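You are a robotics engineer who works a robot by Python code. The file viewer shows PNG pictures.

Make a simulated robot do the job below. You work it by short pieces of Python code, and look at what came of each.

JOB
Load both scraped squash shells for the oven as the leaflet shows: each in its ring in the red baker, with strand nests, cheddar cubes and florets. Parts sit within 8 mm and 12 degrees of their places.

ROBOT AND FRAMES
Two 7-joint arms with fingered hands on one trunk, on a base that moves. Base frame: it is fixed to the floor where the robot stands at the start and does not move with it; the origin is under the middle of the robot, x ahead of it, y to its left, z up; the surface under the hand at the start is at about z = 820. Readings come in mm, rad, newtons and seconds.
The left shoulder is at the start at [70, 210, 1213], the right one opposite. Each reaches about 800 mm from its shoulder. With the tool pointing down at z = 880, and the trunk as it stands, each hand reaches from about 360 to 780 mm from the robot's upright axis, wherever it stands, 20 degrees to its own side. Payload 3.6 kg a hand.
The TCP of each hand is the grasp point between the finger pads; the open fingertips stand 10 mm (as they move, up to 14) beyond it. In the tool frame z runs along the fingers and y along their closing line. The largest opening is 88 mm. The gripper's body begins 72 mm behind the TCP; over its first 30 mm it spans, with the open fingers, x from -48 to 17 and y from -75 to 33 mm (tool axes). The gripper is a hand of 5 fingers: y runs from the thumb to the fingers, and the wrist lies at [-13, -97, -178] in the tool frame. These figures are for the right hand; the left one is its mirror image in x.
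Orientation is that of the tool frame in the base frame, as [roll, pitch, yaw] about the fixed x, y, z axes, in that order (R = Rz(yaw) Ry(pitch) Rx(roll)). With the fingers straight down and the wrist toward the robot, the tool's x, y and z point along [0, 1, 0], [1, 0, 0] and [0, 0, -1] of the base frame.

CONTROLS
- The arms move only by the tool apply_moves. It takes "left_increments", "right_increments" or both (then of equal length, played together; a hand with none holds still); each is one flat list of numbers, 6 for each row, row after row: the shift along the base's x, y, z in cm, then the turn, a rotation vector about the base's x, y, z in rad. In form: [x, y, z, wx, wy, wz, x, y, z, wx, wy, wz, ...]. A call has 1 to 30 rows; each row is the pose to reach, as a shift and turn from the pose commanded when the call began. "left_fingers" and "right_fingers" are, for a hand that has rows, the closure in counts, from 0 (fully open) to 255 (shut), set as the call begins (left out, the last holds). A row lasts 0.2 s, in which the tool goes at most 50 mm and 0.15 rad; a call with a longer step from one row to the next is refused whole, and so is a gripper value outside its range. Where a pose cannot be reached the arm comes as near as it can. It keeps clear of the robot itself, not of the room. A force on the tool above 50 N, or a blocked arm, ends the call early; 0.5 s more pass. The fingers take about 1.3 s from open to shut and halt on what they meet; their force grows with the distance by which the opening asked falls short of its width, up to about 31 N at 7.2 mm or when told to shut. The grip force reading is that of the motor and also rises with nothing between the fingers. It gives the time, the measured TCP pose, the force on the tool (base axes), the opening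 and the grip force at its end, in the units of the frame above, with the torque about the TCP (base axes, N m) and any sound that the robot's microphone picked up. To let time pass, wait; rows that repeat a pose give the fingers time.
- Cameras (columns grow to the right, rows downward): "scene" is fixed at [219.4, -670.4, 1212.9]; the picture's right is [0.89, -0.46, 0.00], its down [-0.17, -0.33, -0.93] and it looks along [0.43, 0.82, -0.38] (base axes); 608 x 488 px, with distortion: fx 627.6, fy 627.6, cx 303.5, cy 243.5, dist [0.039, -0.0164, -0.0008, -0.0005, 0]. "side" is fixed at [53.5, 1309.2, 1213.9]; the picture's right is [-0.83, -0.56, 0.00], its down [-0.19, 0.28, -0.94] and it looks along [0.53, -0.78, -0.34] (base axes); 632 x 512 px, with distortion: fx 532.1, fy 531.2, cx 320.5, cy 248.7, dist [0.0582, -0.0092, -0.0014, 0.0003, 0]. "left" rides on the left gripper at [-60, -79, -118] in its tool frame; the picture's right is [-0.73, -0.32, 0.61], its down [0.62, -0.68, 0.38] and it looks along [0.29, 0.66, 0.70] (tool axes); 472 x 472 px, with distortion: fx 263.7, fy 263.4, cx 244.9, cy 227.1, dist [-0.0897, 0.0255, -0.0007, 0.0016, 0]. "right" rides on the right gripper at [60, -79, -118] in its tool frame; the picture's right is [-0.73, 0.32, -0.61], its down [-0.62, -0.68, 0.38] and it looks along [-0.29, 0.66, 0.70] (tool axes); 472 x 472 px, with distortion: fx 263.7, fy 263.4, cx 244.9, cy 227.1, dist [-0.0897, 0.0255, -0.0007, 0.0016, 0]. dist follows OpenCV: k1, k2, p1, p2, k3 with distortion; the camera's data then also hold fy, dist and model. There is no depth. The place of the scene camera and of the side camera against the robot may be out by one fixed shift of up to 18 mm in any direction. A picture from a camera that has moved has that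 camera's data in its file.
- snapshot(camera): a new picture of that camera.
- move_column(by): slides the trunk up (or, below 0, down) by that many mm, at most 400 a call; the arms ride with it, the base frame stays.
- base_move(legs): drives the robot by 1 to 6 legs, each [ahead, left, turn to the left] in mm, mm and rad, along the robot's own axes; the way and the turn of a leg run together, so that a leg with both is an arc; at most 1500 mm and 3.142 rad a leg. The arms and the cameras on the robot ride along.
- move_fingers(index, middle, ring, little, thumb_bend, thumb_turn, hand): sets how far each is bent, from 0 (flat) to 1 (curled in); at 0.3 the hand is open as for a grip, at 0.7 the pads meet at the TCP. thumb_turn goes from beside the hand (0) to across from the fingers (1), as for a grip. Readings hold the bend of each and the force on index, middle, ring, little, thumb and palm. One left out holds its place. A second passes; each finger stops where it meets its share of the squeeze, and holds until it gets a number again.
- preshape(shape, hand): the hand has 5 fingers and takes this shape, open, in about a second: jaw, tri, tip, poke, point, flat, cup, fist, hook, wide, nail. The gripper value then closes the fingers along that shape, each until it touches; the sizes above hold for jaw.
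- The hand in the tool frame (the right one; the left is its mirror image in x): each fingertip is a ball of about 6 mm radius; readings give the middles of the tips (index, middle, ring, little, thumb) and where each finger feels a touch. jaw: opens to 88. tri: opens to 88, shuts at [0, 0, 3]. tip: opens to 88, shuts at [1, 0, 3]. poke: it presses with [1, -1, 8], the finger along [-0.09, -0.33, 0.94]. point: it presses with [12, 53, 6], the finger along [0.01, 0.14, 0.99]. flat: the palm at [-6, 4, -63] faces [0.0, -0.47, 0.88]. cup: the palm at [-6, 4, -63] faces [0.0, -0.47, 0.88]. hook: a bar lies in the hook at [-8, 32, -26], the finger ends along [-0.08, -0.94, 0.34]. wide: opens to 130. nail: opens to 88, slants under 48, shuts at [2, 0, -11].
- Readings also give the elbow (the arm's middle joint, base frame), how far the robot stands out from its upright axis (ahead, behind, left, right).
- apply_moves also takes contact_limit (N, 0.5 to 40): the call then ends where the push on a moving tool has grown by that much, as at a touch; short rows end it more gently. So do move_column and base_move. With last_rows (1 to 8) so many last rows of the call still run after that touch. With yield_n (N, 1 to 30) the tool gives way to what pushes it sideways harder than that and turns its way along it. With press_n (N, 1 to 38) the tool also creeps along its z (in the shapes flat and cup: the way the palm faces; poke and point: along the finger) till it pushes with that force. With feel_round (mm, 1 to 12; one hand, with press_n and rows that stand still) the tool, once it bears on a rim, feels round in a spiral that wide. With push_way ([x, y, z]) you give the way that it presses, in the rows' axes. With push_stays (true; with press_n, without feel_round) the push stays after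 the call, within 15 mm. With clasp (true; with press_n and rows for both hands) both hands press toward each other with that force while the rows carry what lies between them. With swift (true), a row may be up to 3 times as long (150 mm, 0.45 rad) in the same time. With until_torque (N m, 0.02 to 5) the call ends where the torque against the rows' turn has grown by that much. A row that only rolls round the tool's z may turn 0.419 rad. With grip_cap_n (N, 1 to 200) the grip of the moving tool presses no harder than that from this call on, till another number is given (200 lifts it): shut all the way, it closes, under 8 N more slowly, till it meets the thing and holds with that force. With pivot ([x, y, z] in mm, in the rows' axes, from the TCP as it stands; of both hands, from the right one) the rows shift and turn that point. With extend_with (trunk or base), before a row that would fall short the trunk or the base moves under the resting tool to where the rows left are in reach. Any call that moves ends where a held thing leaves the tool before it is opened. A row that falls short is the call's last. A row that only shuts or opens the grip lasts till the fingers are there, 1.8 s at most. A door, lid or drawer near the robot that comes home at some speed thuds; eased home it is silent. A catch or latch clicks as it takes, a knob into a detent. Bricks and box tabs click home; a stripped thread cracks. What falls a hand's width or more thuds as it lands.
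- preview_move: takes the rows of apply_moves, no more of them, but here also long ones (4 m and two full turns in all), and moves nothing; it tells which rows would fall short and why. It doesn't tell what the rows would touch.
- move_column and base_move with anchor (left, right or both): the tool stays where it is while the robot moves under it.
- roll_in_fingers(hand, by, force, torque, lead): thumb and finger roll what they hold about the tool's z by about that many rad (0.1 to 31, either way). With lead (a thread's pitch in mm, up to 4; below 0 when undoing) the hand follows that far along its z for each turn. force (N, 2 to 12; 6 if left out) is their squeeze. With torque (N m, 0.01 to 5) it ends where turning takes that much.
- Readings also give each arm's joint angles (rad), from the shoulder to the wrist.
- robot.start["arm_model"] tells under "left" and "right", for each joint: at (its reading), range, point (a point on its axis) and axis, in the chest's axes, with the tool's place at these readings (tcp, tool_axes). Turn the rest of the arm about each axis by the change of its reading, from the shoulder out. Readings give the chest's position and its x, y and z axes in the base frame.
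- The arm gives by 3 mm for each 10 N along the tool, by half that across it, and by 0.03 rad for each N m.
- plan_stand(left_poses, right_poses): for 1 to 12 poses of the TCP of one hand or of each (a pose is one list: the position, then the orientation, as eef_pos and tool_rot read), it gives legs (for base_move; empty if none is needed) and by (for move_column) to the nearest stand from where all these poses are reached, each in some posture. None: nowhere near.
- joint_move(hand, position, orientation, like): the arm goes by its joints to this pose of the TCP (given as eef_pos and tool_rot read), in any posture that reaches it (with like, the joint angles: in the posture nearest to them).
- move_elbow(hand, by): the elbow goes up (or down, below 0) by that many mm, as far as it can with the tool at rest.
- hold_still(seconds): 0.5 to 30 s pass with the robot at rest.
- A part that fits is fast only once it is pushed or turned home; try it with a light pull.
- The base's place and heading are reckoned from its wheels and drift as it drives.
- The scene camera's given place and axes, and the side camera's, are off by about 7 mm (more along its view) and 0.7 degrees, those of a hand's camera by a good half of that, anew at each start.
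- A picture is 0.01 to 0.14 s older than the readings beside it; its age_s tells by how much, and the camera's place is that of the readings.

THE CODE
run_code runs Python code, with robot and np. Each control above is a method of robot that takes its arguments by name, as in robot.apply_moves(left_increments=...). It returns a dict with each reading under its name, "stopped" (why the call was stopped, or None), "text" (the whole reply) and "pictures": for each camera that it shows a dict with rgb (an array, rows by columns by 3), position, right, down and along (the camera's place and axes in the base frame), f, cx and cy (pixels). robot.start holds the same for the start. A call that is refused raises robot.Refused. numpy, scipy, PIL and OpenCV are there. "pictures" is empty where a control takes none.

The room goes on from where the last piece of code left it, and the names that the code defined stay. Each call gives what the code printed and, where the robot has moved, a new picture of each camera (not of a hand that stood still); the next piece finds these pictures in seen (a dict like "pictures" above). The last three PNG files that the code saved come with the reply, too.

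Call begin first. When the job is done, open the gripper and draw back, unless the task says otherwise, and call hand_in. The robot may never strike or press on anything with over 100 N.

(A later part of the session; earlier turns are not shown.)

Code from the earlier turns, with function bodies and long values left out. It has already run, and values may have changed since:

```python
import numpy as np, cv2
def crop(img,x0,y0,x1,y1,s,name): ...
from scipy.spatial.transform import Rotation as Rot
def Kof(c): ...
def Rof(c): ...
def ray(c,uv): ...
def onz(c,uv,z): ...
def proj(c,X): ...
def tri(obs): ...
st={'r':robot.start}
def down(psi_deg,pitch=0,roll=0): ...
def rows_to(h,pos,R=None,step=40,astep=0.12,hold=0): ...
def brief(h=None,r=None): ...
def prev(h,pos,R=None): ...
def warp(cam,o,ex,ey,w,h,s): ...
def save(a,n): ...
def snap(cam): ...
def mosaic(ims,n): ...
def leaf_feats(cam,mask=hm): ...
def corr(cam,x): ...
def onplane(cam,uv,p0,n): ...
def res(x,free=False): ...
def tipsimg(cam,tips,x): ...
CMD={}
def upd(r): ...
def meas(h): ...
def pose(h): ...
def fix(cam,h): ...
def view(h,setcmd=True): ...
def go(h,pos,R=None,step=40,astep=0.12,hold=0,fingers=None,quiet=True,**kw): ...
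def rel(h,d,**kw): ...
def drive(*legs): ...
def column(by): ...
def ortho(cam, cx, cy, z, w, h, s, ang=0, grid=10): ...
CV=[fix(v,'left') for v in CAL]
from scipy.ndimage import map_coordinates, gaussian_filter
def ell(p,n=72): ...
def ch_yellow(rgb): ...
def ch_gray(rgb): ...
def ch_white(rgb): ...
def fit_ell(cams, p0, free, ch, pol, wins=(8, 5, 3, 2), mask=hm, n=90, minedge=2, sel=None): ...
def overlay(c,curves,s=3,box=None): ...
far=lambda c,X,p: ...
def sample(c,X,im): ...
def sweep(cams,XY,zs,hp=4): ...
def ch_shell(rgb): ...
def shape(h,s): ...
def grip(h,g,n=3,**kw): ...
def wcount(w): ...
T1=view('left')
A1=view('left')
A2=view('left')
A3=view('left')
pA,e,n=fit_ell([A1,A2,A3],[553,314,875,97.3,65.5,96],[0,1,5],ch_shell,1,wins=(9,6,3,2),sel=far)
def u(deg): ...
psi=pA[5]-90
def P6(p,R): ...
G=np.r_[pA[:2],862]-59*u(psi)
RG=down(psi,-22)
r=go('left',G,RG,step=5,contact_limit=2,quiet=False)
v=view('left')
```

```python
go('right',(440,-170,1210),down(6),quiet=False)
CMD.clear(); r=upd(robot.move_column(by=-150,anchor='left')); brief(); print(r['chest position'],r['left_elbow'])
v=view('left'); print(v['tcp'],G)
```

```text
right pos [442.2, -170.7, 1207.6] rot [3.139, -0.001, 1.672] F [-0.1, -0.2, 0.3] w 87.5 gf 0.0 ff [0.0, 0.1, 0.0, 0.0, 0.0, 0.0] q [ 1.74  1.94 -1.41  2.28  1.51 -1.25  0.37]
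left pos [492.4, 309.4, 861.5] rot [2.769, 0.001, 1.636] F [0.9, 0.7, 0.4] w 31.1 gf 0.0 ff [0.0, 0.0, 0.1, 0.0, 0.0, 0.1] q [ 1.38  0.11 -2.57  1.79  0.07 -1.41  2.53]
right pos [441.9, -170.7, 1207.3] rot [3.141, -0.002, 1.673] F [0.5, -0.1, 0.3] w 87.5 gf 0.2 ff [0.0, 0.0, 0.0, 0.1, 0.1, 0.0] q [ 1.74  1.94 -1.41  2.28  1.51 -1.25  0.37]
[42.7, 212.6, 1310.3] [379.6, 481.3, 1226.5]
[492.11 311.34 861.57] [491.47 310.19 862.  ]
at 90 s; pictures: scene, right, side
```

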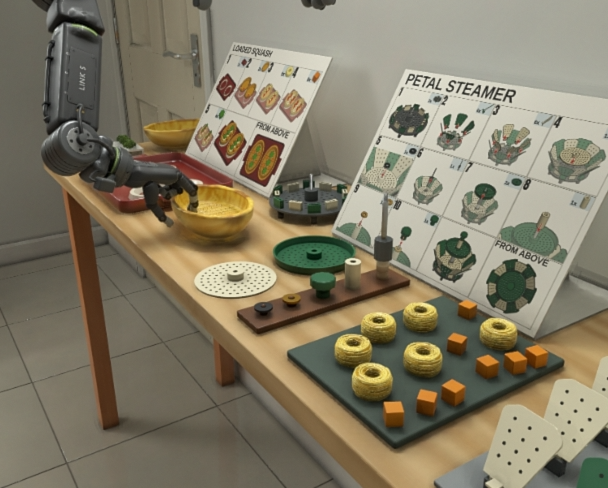

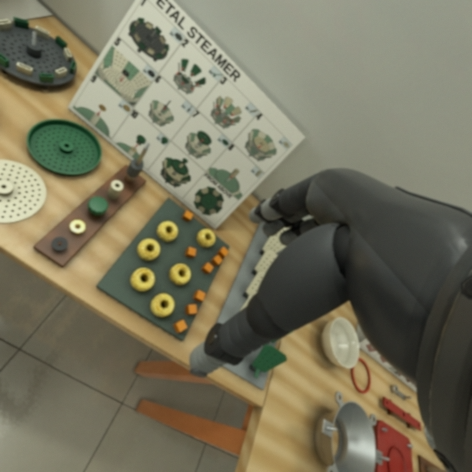

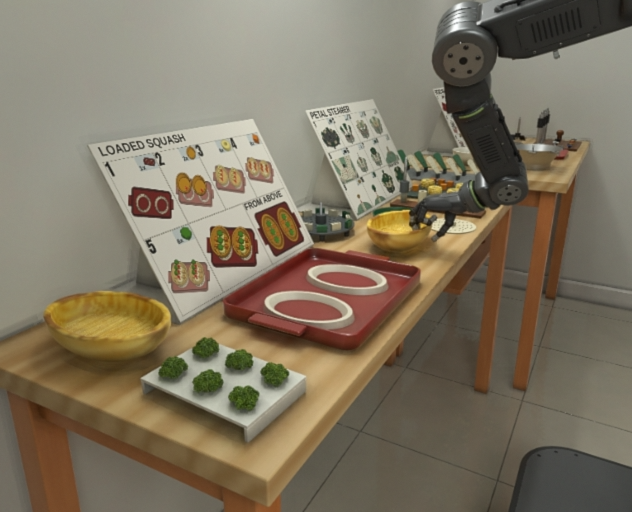

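```python
print(r['text'].split('\n')[-1], '|', r['stopped'])
AM=robot.start['arm_model']
def fk(h,q,full=False):
    m=AM[h]; R=np.eye(3); t=np.zeros(3); pts=[]; axs=[]
    for i in range(7):
        p=np.array(m['point'][i]); a=np.array(m['axis'][i]); a=a/np.linalg.norm(a)
        pts.append(R@p+t); axs.append(R@a)
        Ri=cv2.Rodrigues(a*(q[i]-m['at'][i]))[0]; t=t+R@(p-Ri@p); R=R@Ri
    P_=R@np.array(m['tcp'])+t; Rt=R@np.array(m['tool_axes']).T
    return (P_,Rt,np.array(pts),np.array(axs)) if full else (P_,Rt)
def chest():
    r=st['r']; return np.array(r['chest position']),np.array(r['chest axes']).T
def mkchest(x,y,z,hd=0.108): return np.array([x+6,y,z]),Rot.from_euler('z',hd).as_matrix()
def ik(h,p,R,ch,q0,it=60):
    cp,cR=ch; pl=cR.T@(np.array(p)-cp); Rl=cR.T@R; rg=np.array(AM[h]['range']); mid=rg.mean(1); hw=(rg[:,1]-rg[:,0])/2; q=np.array(q0,float)
    for k in range(it):
        P_,Rt,pts,axs=fk(h,q,True)
        e=np.r_[(pl-P_)/300,cv2.Rodrigues(Rl@Rt.T)[0].ravel()]
        J=np.vstack([np.cross(axs,P_-pts).T/300,axs.T]); Jp=J.T@np.linalg.inv(J@J.T+1e-4*np.eye(6))
        g=-((q-mid)/hw)**5/hw*(0.5 if k<it-8 else 0)
        dq=Jp@e+(np.eye(7)-Jp@J)@g; q=q+dq*min(1,0.3/np.abs(dq).max())
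    P_,Rt=fk(h,q); ok=np.linalg.norm(pl-P_)<2
    return q,(np.min(np.minimum(q-rg[:,0],rg[:,1]-q)) if ok else -9)
q=np.array(st['r']['left_joint angles']); cp,cR=chest(); print(cp+cR@fk('left',q)[0],meas('left')[0])
q0=[1.0,0.9,-1.2,1.6,0.8,-1.0,0.8]
for z in (1310,1200,1100):
  for bx,by in [(36,215),(0,215),(20,100),(-50,100)]:
    q,m=ik('left',G,RG,mkchest(bx,by,z),q0); print('pick',z,bx,by,q,round(m,2))
  for bx,by in [(0,450),(0,600),(50,600)]:
    q,m=ik('left',(530,615,868),down(-84,-22),mkchest(bx,by,z),q0); print('place',z,bx,by,q,round(m,2))
```

```text
chest axes: [[0.9941, 0.1089, -0.0019], [-0.1089, 0.9941, 0.0015], [0.002, -0.0013, 1.0]] | None
[490.75 310.39 862.26] [492.4 309.4 861.5]
pick 1310 36 215 [ 0.02  0.27 -0.78  1.78 -0.63 -0.93  1.05] 0.49
pick 1310 0 215 [ 0.16  0.27 -0.84  1.67 -0.56 -0.93  1.1 ] 0.48
pick 1310 20 100 [ 0.2   0.68 -0.92  1.81 -0.43 -0.85  1.31] 0.56
pick 1310 -50 100 [ 0.42  0.59 -1.    1.58 -0.32 -0.78  1.29] 0.63
place 1310 0 450 [ 0.82  0.4  -1.05  0.72  2.11 -1.17 -1.8 ] 0.25
place 1310 0 600 [ 0.78  0.18 -1.04  0.82  1.9  -0.95 -1.57] 0.46
place 1310 50 600 [ 0.67  0.34 -1.09  1.17  1.82 -0.84 -1.4 ] 0.57
pick 1200 36 215 [-0.08  0.06 -0.56  2.11 -0.49 -1.11  0.54] 0.31
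pick 1200 0 215 [ 0.07  0.1  -0.59  2.   -0.44 -1.13  0.61] 0.29
pick 1200 20 100 [ 0.34  0.81 -0.91  2.14 -0.16 -1.12  1.18] 0.3
pick 1200 -50 100 [ 0.61  0.75 -1.07  1.9  -0.05 -1.04  1.22] 0.37
place 1200 0 450 [ 0.94  0.64 -1.13  1.18  2.14 -1.09 -1.46] 0.33
place 1200 0 600 [ 0.92  0.38 -1.15  1.25  1.88 -0.9  -1.18] 0.51
place 1200 50 600 [ 0.85  0.5  -1.18  1.52  1.79 -0.81 -1.03] 0.6
pick 1100 36 215 [ 0.63  0.49 -1.08  2.31 -0.13 -1.67  1.1 ] -0.26
pick 1100 0 215 [ 1.77  0.41 -2.18  2.19  0.38 -1.42  2.1 ] -0.01
pick 1100 20 100 [ 1.04  1.   -1.42  2.34  0.14 -1.31  1.44] 0.1
pick 1100 -50 100 [ 1.15  0.89 -1.45  2.08  0.23 -1.19  1.39] 0.23
place 1100 0 450 [ 1.13  0.75 -1.19  1.38  2.2  -1.09 -1.25] 0.32
place 1100 0 600 [ 1.11  0.46 -1.2   1.43  1.92 -0.91 -0.94] 0.5
place 1100 50 600 [ 1.06  0.58 -1.22  1.69  1.82 -0.84 -0.79] 0.58
at 90 s; pictures: none, as the robot has not moved
```

```python
go('left',G+[0,0,15],down(psi,-12),step=8,astep=.06)
go('left',G+[0,0,110],down(psi,0),step=25,quiet=False)
drive([-30,-40,0])
tgt=G+[0,0,110]
q,m=ik('left',tgt,RG,chest(),q0); print(q,m)
r=upd(robot.joint_move(hand='left',position=[float(x) for x in tgt],orientation=P6(tgt,RG)[3:],like=[float(x) for x in q])); CMD.clear(); brief('left'); print(r['left_elbow'],r['chest position'])
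A1=view('left')
go('left',(560,370,980),down(0,0)); A2=view('left')
pA,e,n=fit_ell([A1,A2],[550,314,875.5,97,65,94],[0,1,5],ch_shell,1,wins=(9,6,3,2),sel=far); print(pA,e,n)
save(mosaic([overlay(v,[ell(pA)],2) for v in (A1,A2)],2),'a.png')
```

```text
left pos [493.1, 307.6, 968.2] rot [3.139, 0.002, 1.64] F [-0.6, 0.5, -0.1] w 31.1 gf 0.0 ff [0.1, 0.0, 0.0, 0.0, 0.0, 0.0] q [ 1.67  0.36 -2.26  2.03  0.62 -1.14  2.05]
base [17.6, 174.2, 0.114] None
[ 0.1   0.33 -0.62  2.08 -0.32 -1.15  0.74] 0.2656825264178089
left pos [493.4, 310.6, 970.8] rot [2.758, 0.002, 1.634] F [-0.3, 0.3, 1.4] w 31.1 gf 0.1 ff [0.1, 0.0, 0.0, 0.0, 0.1, 0.1] q [ 0.11  0.35 -0.63  2.09 -0.31 -1.15  0.75]
[107.8, 479.6, 1021.4] [16.7, 169.0, 1311.9]
[550.38 315.17 875.5   97.    65.    93.72] 0.6054141643855218 96
at 99 s; pictures: scene, right, left, side, a.png
```

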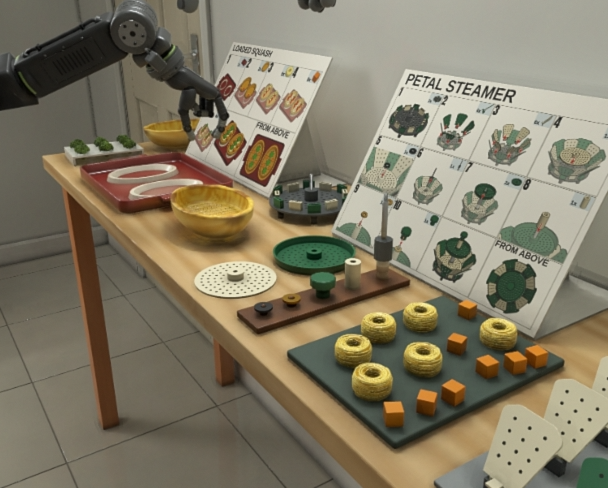

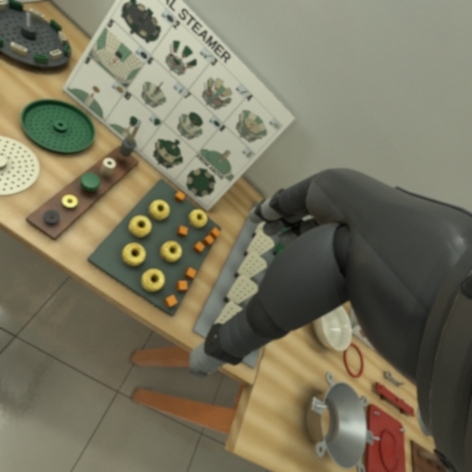

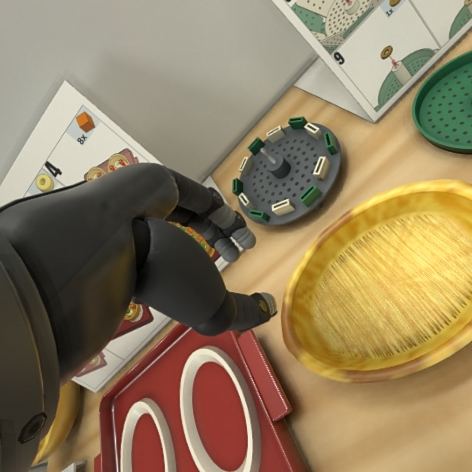

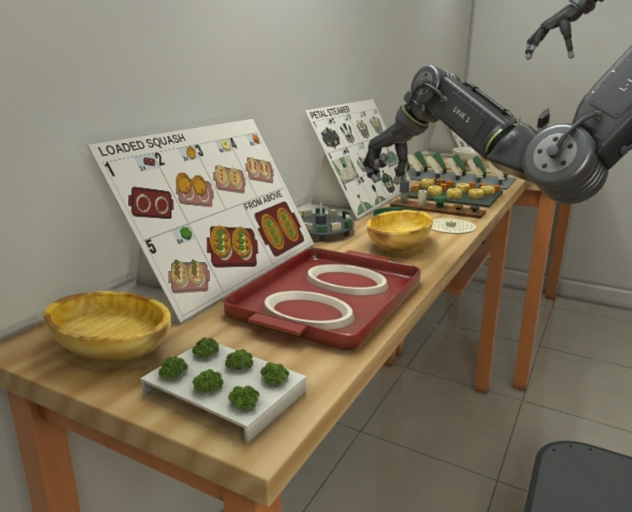

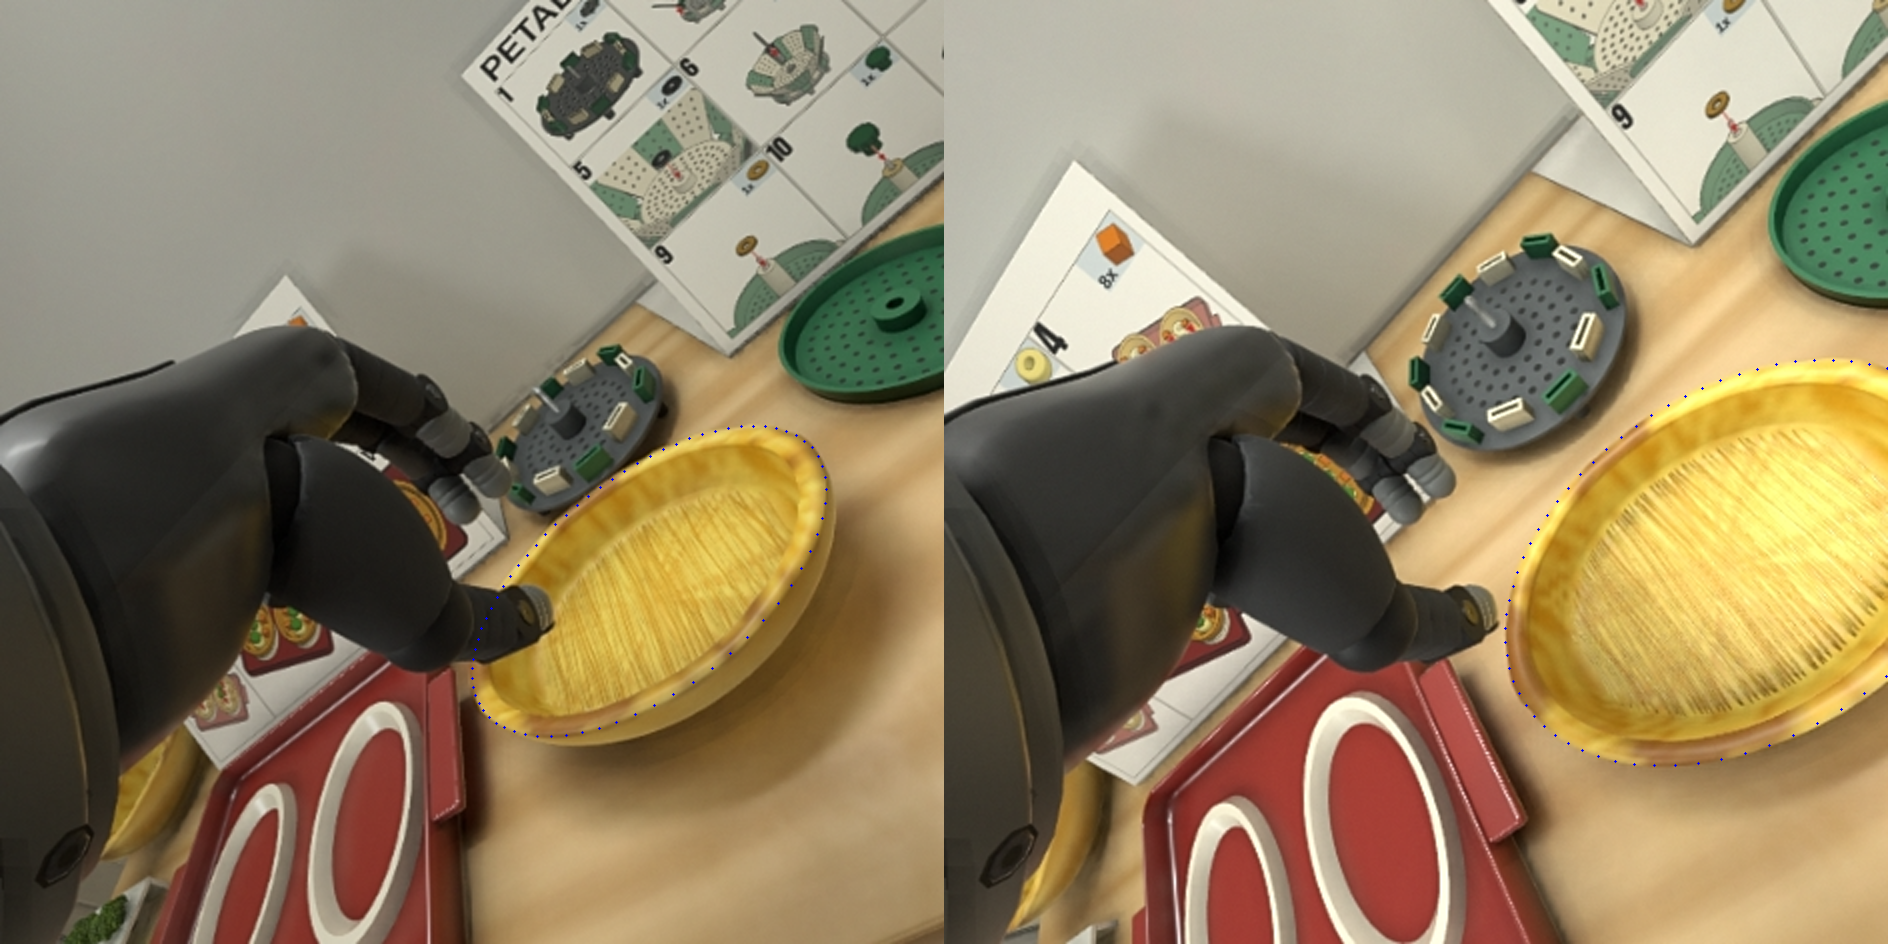

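```python
psi=pA[5]-90; G=np.r_[pA[:2],862]-59*u(psi); RG=down(psi,-22)
go('left',G+[0,0,70],RG)
go('left',G+[0,0,25],RG,step=15)
r=go('left',G,RG,step=5,contact_limit=2,quiet=False)
f0=np.array(robot.hold_still(seconds=1)['left_ft_force'])
r=grip('left',255,n=6,grip_cap_n=30); brief('left'); print(r['left_fingertips'])
B0=view('left',False)
r=rel('left',(0,0,15),step=3,hold=3,quiet=False)
r=upd(robot.hold_still(seconds=1)); print(np.array(r['left_ft_force'])-f0,r['left_torque'],r['left_elbow'])
B1=view('left',False)
save(mosaic([overlay(B0,[ell(pA)],2),overlay(B1,[ell(pA)+[0,0,15]],2)],2),'a.png')
```

```text
left pos [488.5, 312.6, 862.2] rot [2.76, 0.0, 1.635] F [-0.7, -1.0, 0.1] w 31.1 gf 0.1 ff [0.0, 0.0, 0.0, 0.0, 0.0, 0.0] q [-0.    0.29 -0.62  1.77 -0.5  -0.8   0.9 ]
left pos [488.6, 312.6, 862.2] rot [2.76, 0.0, 1.635] F [-0.6, 0.7, 0.6] w 3.4 gf 29.6 ff [16.4, 13.0, 0.0, 0.1, 28.6, 0.0] q [-0.    0.29 -0.62  1.77 -0.5  -0.8   0.9 ]
[[-7.2, 7.7, 3.2], [8.0, 7.9, 2.9], [20.7, -5.6, -54.3], [31.3, -4.8, -59.4], [0.3, -7.0, 1.4]]
left pos [490.7, 313.3, 877.2] rot [2.76, -0.003, 1.633] F [-0.3, 0.4, -2.7] w 3.0 gf 30.1 ff [18.4, 13.7, 0.1, 0.1, 31.9, 0.0] q [ 0.    0.29 -0.62  1.82 -0.47 -0.85  0.86]
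[-1.3  0.3 -3.8] [0.03, 0.19, -0.02] [76.3, 460.9, 1013.4]
at 109 s; pictures: scene, left, side, a.png
```

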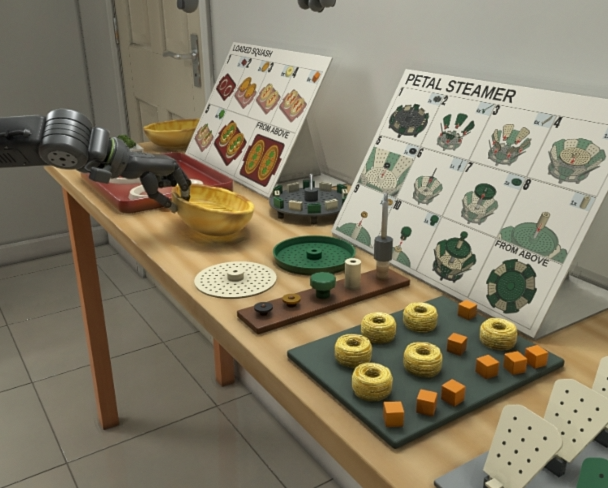

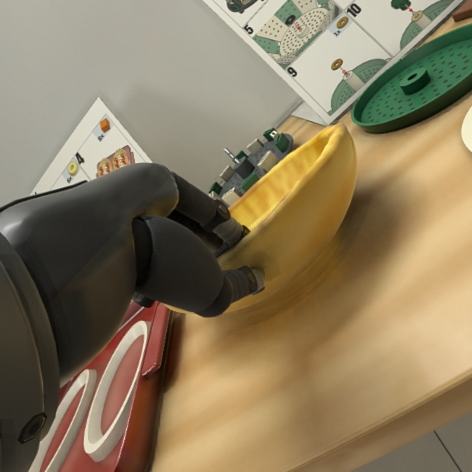

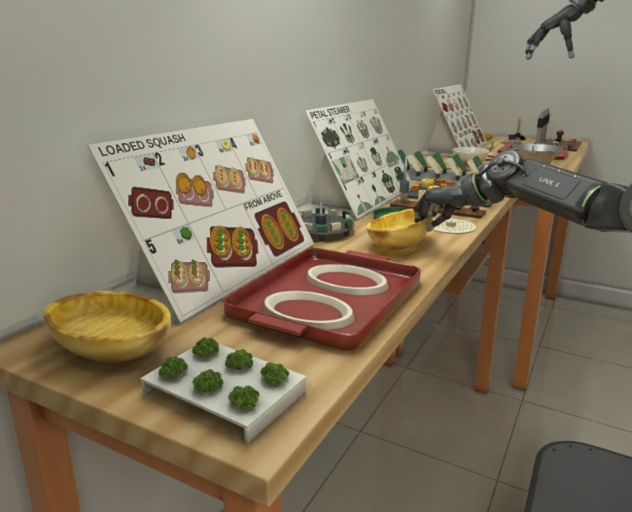

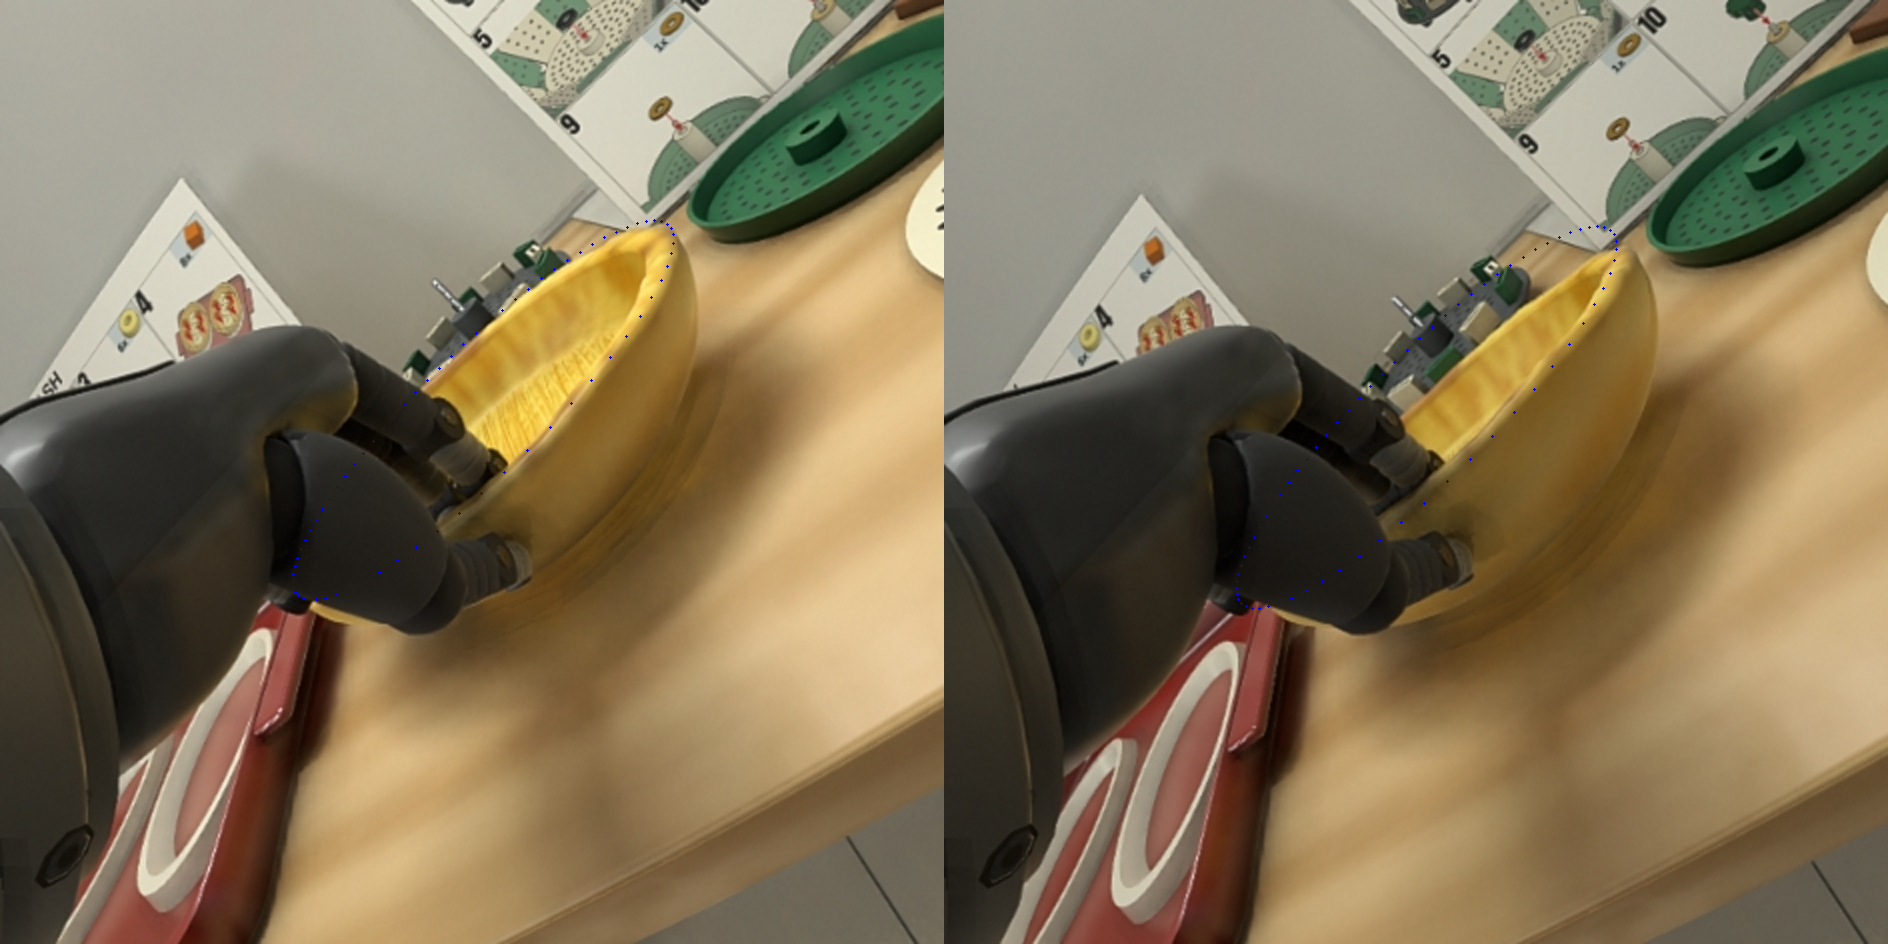

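```python
r=rel('left',(0,0,12),step=3,hold=3,quiet=False)
r=upd(robot.hold_still(seconds=2)); print(np.array(r['left_ft_force']),r['left_torque'],r['left_fingertips'])
B2=view('left',False)
def tilted(X,piv,axis,deg): return (X-piv)@Rot.from_rotvec(axis*np.radians(deg)).as_matrix().T+piv
ax=u(psi+90)
save(mosaic([overlay(B,[tilted(ell(pA,120)+[0,0,dz],G+[0,0,dz],ax,d) for d in (10,20)],2) for B,dz in ((B1,15),(B2,27))],2),'a.png')
```

```text
left pos [491.2, 312.2, 887.8] rot [2.76, -0.003, 1.633] F [0.3, -0.6, -2.5] w 3.3 gf 30.1 ff [17.0, 13.7, 0.1, 0.1, 31.3, 0.0] q [ 0.01  0.3  -0.61  1.86 -0.45 -0.88  0.84]
[-0.3  0.5 -2.4] [0.01, 0.19, 0.02] [[-5.9, 9.3, 4.0], [7.9, 6.8, 2.8], [20.8, -3.8, -55.1], [31.3, -4.8, -59.4], [-2.6, -7.8, 1.6]]
at 113 s; pictures: scene, left, side, a.png
```

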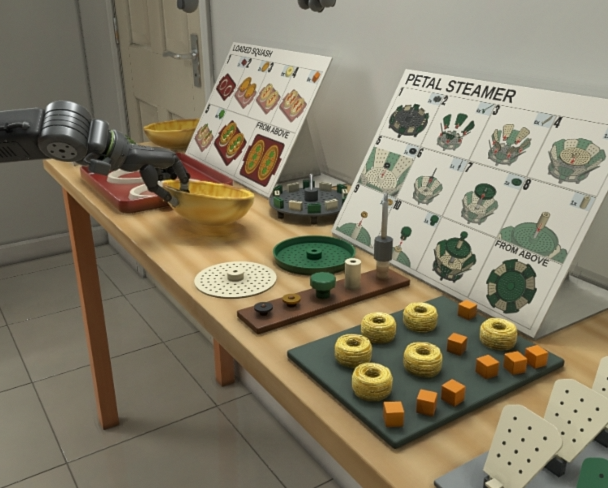

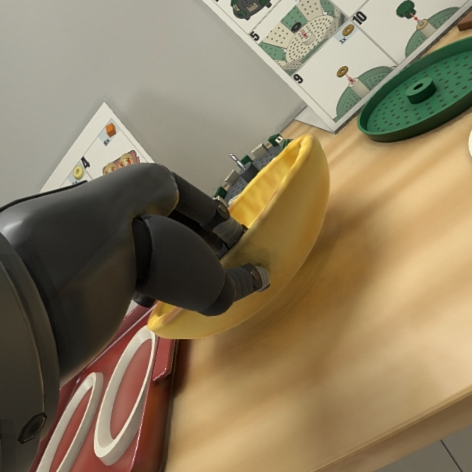

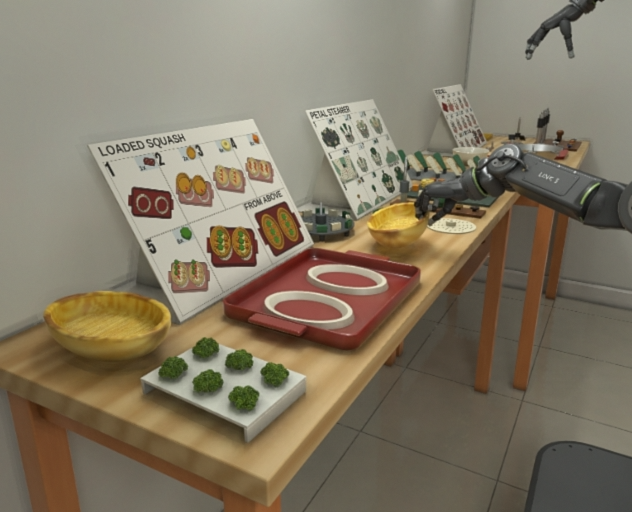

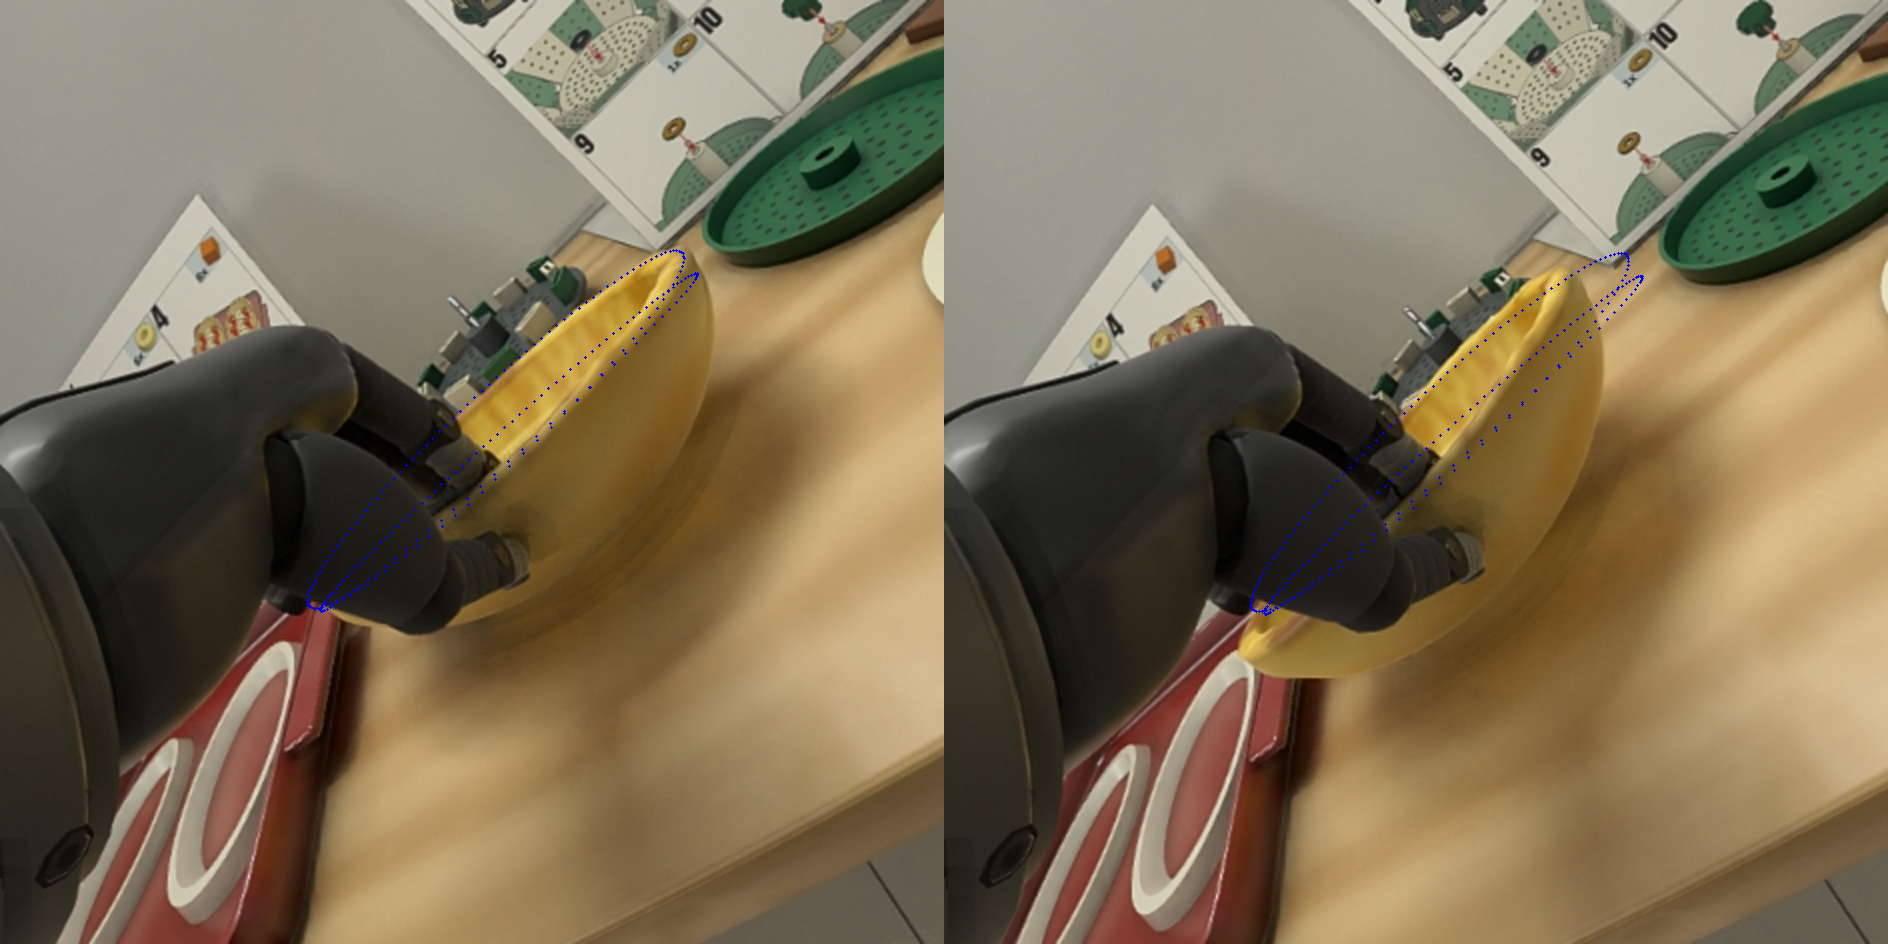

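```python
ims=[]
for k in range(3):
    r=upd(robot.hold_still(seconds=4)); print(r['left_ft_force'],r['left_torque'],r['left_fingertips'],r['left_finger forces'])
    ims.append(view('left',False))
print(r['text'])
save(mosaic([overlay(B,[],2)[200:750,400:800] for B in [B2]+ims],4),'a.png')
```

```text
[-0.3, 0.6, -2.9] [0.08, 0.1, 0.04] [[-6.4, 3.0, 2.9], [6.8, 11.0, 4.2], [20.8, -3.8, -55.1], [31.3, -4.8, -59.4], [9.0, -5.4, 0.1]] [14.6, 22.5, 0.0, 0.0, 36.6, 0.0]
[0.1, 0.6, -2.4] [0.03, 0.14, 0.02] [[-7.1, 3.9, 2.3], [6.8, 11.0, 4.2], [20.8, -3.8, -55.1], [31.3, -4.8, -59.4], [7.4, -4.2, -0.1]] [14.7, 21.9, 0.0, 0.1, 36.5, 0.0]
[-0.2, -0.4, -3.1] [-0.03, 0.16, -0.02] [[-6.6, 6.0, 2.6], [6.8, 11.0, 4.2], [20.8, -3.8, -55.1], [31.3, -4.8, -59.4], [6.5, -5.5, 0.9]] [16.1, 18.2, 0.1, 0.0, 35.4, 0.0]
time_s: 124.6
left_eef_pos: [491.2, 312.3, 887.7]
left_tool_rot: [2.756, -0.006, 1.636]
left_ft_force: [-0.2, -0.4, -3.1]
left_mean force: [0.06, 0.01, -3.09]
left_torque: [-0.03, 0.16, -0.02]
left_gripper_width: 3.0
left_grip_force: 29.7
left_shape: tri
left_bend: [0.7, 0.65, 1.0, 1.0, 0.68, 1.0]
left_finger forces: [16.1, 18.2, 0.1, 0.0, 35.4, 0.0]
left_fingertips: [[-6.6, 6.0, 2.6], [6.8, 11.0, 4.2], [20.8, -3.8, -55.1], [31.3, -4.8, -59.4], [6.5, -5.5, 0.9]]
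left_touch: [[-6.9, 3.3, 2.0], [8.1, 8.4, 3.1], -, -, [5.0, -3.1, 2.1]]
left_joint angles: [0.01, 0.3, -0.614, 1.855, -0.45, -0.88, 0.841]
left_elbow: [80.0, 461.7, 1012.2]
right_eef_pos: [417.3, -214.8, 1208.8]
right_tool_rot: [3.141, -0.001, 1.673]
right_ft_force: [0.5, -1.0, -0.3]
right_mean force: [-0.02, 0.01, -0.03]
right_torque: [-0.02, 0.03, -0.02]
right_gripper_width: 87.5
right_grip_force: 0.0
right_shape: jaw
right_bend: [0.3, 0.3, 0.3, 0.3, 0.3, 0.97]
right_finger forces: [0.1, 0.1, 0.1, 0.1, 0.1, 0.0]
right_fingertips: [[4.4, 48.2, 2.3], [-8.9, 49.5, 3.8], [-22.8, 50.5, 0.4], [-36.5, 48.0, -16.4], [0.9, -49.9, 0.5]]
right_joint angles: [1.745, 1.934, -1.412, 2.274, 1.506, -1.25, 0.372]
right_elbow: [56.9, -336.7, 1301.9]
trunk travel left (down, up): [-846.0, 94.0]
robot x, y, heading: [17.6, 174.2, 0.114]
stands out: [522.0, 267.0, 353.0, 571.0]
chest position: [16.7, 168.6, 1310.4]
chest axes: [[0.994, 0.1092, -0.0015], [-0.1092, 0.994, 0.0012], [0.0016, -0.001, 1.0]]
at 125 s; pictures: scene, side, a.png
```

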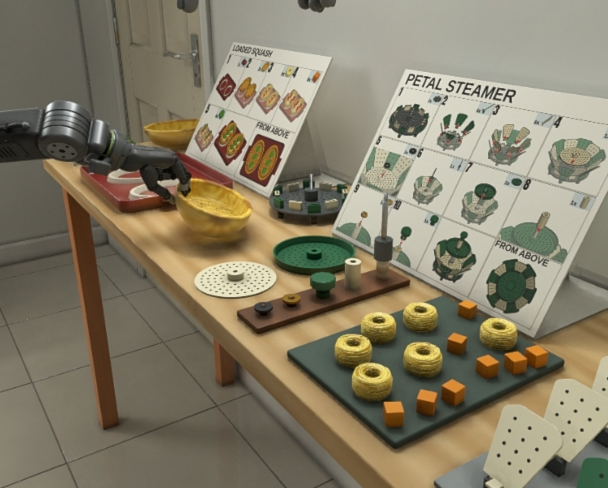

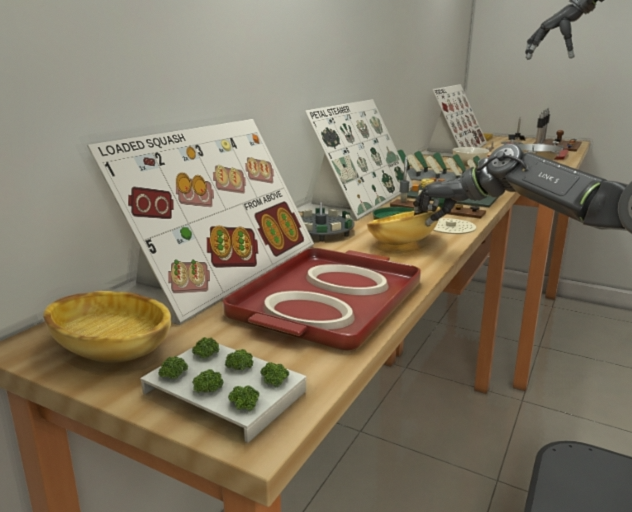

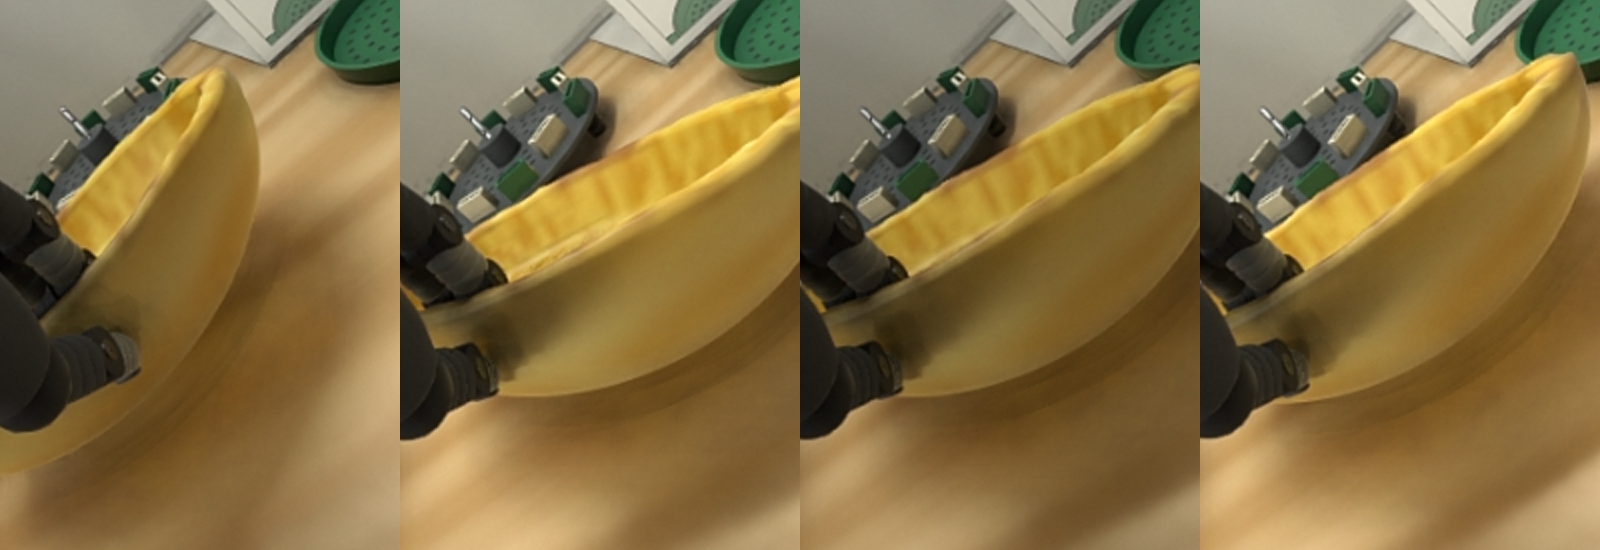

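```python
r=go('left',G+[0,0,0.5],step=3,contact_limit=6,quiet=False)
r=grip('left',wcount(20),n=3); r=grip('left',wcount(31),n=3); brief('left')
go('left',G+[0,0,60],step=10)
go('left',(500,360,980),down(5,-5)); A1=view('left')
go('left',(550,400,980),down(-15,0)); A2=view('left')
def find_shell(cams,p0,dxy=15,dth=40):
    ims=[gaussian_filter(ch_shell(c['rgb']),1.0) for c in cams]; best=[]
    for dx in np.arange(-dxy,dxy+1,3):
      for dy in np.arange(-dxy,dxy+1,3):
        for dt in np.arange(-dth,dth+1,4):
            p=np.array(p0,float)+[dx,dy,0,0,0,dt]; s=0
            Xi=ell(p-[0,0,0,3,3,0],36);Xo=ell(p+[0,0,0,3,3,0],36)
            for c,im in zip(cams,ims):
                a,ok=sample(c,np.vstack([Xi,Xo]),im); ok=ok[:36]&ok[36:]; s+=np.sum((a[:36]-a[36:])[ok])
            best.append((s,p))
    p=max(best,key=lambda t:t[0])[1]
    return fit_ell(cams,p,[0,1,5],ch_shell,1,wins=(4,3,2),sel=far)
pA,e,n=find_shell([A1,A2],pA); print(pA,e,n)
save(mosaic([overlay(v,[ell(pA)],2) for v in (A1,A2)],2),'a.png')
```

```text
left pos [490.4, 314.3, 867.4] rot [2.745, -0.008, 1.636] F [0.6, 0.8, 1.8] w 0.1 gf 29.6 ff [31.2, 0.0, 0.0, 0.1, 30.0, 0.0] q [-0.01  0.28 -0.61  1.78 -0.51 -0.8   0.88]
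STOPPED stopped in row 9 (left hand): the force on the tool changed by as much as was asked; the commanded pose now lies on the row's line, as far along as the tool got
left pos [491.9, 313.6, 868.1] rot [2.747, -0.009, 1.635] F [0.4, -0.2, -0.3] w 31.2 gf 0.0 ff [0.0, 0.1, 0.0, 0.1, 0.0, 0.1] q [-0.01  0.28 -0.61  1.78 -0.51 -0.8   0.88]
[550.45 330.88 875.5   97.    65.   115.5 ] 0.7095692134115575 60
at 135 s; pictures: scene, left, side, a.png
```

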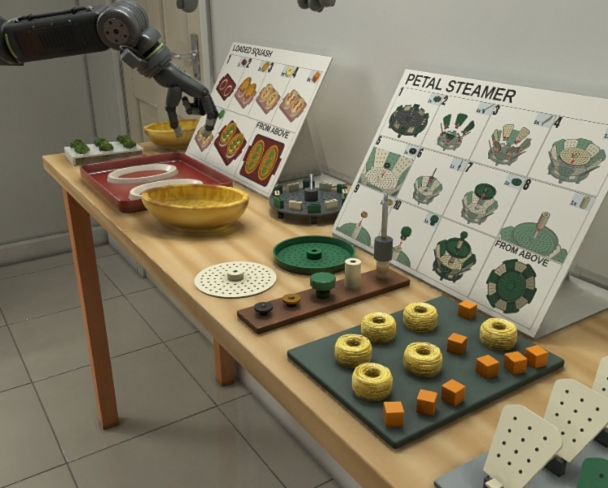

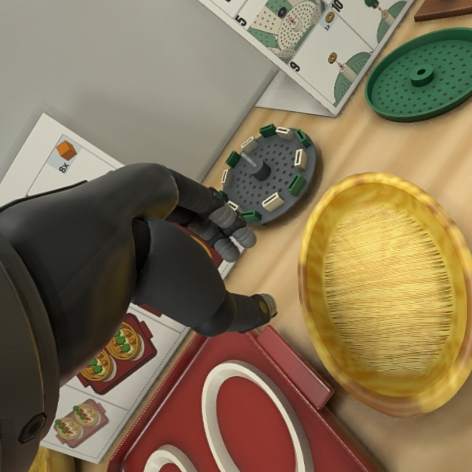

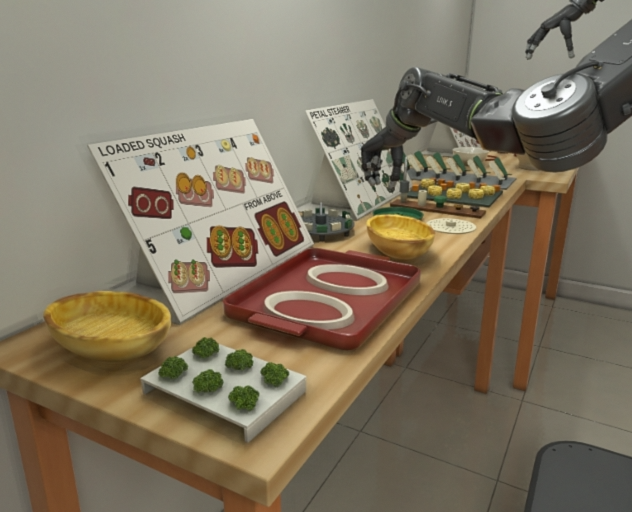

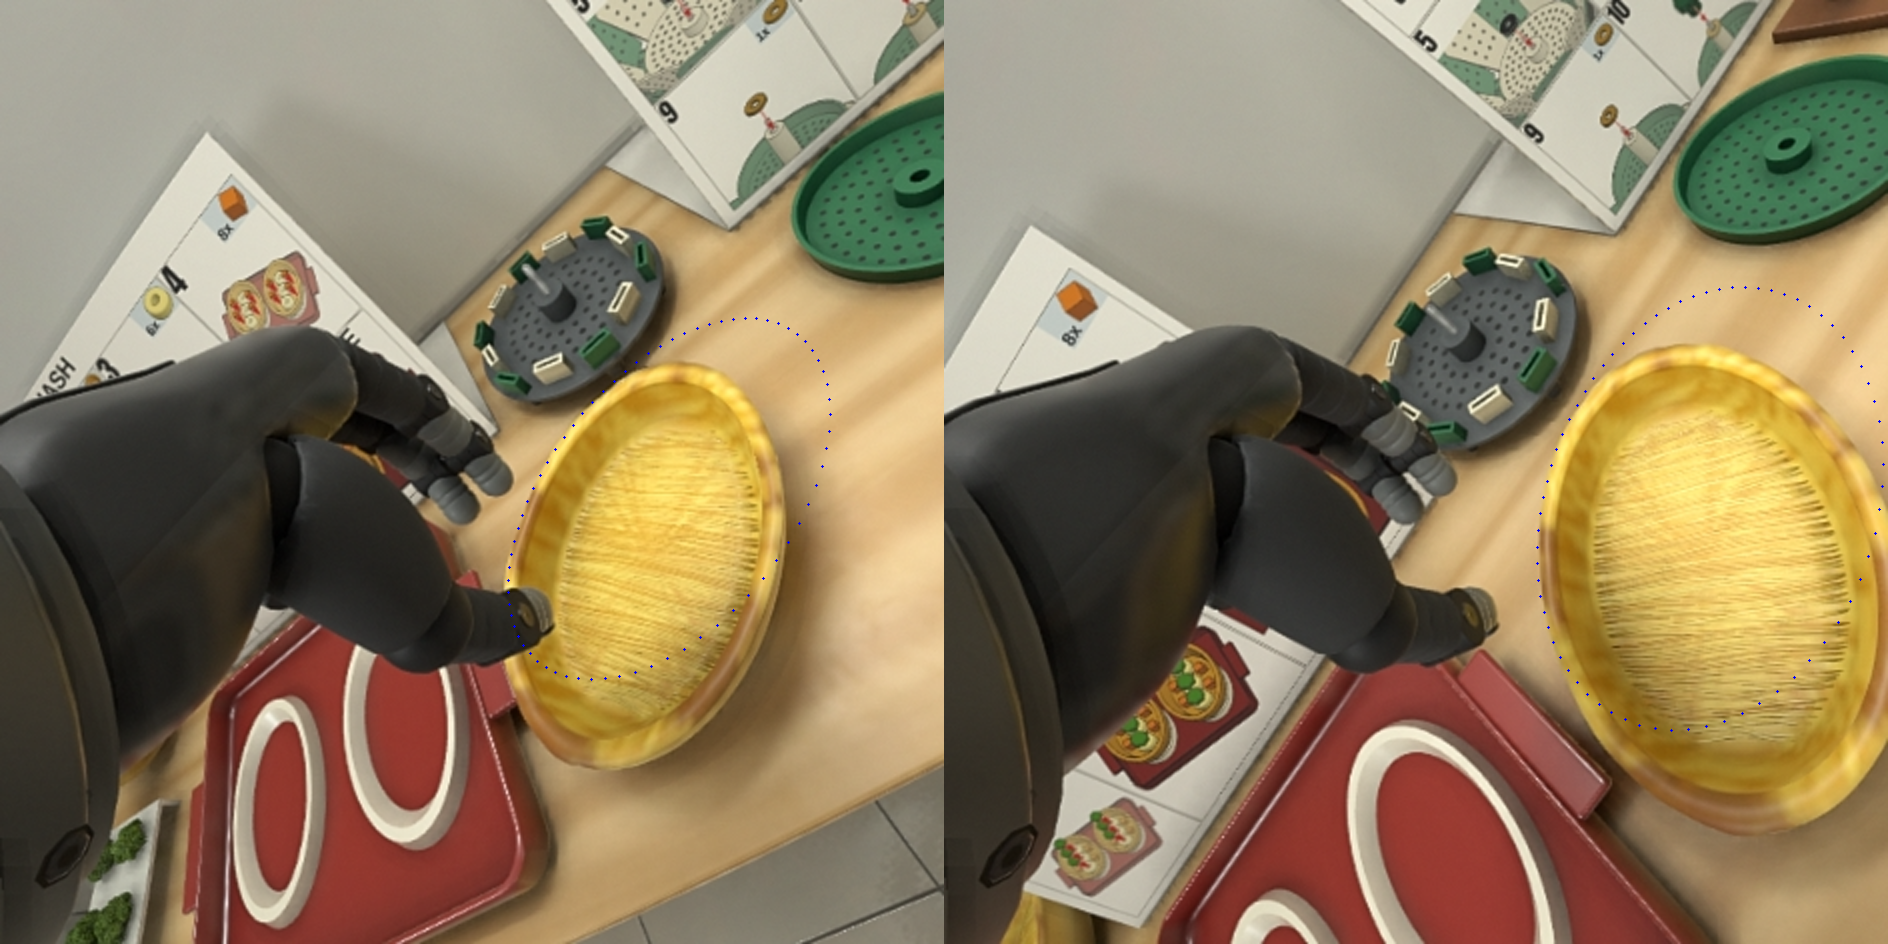

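```python
pA,e,n=find_shell([A1,A2],[533,352,875.5,97,65,140],12,16); print(pA,e,n)
print(fit_ell([A1,A2],pA,range(6),ch_shell,1,wins=(3,2),sel=far))
def ringfit(cams,cx,cy,th=6,free=(0,1,5),z=837):
    return fit_ell(cams,[cx,cy,z,75,50,th],free,ch_white,1,wins=(7,4,2),sel=far)
for cy in (557,697):
    print(fit_ell(CV,[528.7-(cy-627)*.105,cy,837,75,50,6],range(6),ch_white,1,wins=(4,2,2),sel=far))
print(ringfit([A1,A2],536,557))
psi=pA[5]-90; G=np.r_[pA[:2],862]-59*u(psi)
for z in (1310,1250):
  for bx,by in [(17,174),(-30,174),(17,50),(-30,50)]:
    q,m=ik('left',G,down(psi,-22),mkchest(bx,by,z),q0); print('pick',z,bx,by,q,round(m,2))
save(mosaic([overlay(v,[ell(pA)],2) for v in (A1,A2)],2),'a.png')
```

```text
[533.43 351.81 875.5   97.    65.   140.07] 0.7235349409424938 133
(array([531.92, 351.46, 879.27,  95.7 ,  64.51, 139.68]), 0.38023913523307973, 131)
(array([535.6 , 556.45, 835.37,  75.84,  51.35,   5.41]), 0.4731320178106835, 500)
(array([521.97, 697.61, 832.94,  76.92,  51.91,   5.45]), 0.5109031877889918, 687)
(array([537.94, 553.6 , 837.  ,  75.  ,  50.  ,   2.45]), 0.2896276343285279, 71)
pick 1310 17 174 [ 0.03 -0.28 -0.43  1.42 -1.24 -1.27  1.38] 0.12
pick 1310 -30 174 [ 0.21 -0.28 -0.42  1.22 -1.18 -1.27  1.43] 0.12
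pick 1310 17 50 [-0.01 -0.09 -0.24  1.61 -1.02 -1.12  1.21] 0.29
pick 1310 -30 50 [ 0.15 -0.09 -0.25  1.42 -0.99 -1.12  1.25] 0.29
pick 1250 17 174 [ 0.   -0.33 -0.42  1.62 -1.24 -1.32  1.18] 0.07
pick 1250 -30 174 [ 0.18 -0.33 -0.38  1.44 -1.19 -1.32  1.22] 0.07
pick 1250 17 50 [-0.02 -0.15 -0.2   1.8  -0.99 -1.19  1.  ] 0.22
pick 1250 -30 50 [ 0.14 -0.15 -0.2   1.62 -0.97 -1.19  1.03] 0.22
at 135 s; pictures: a.png
```

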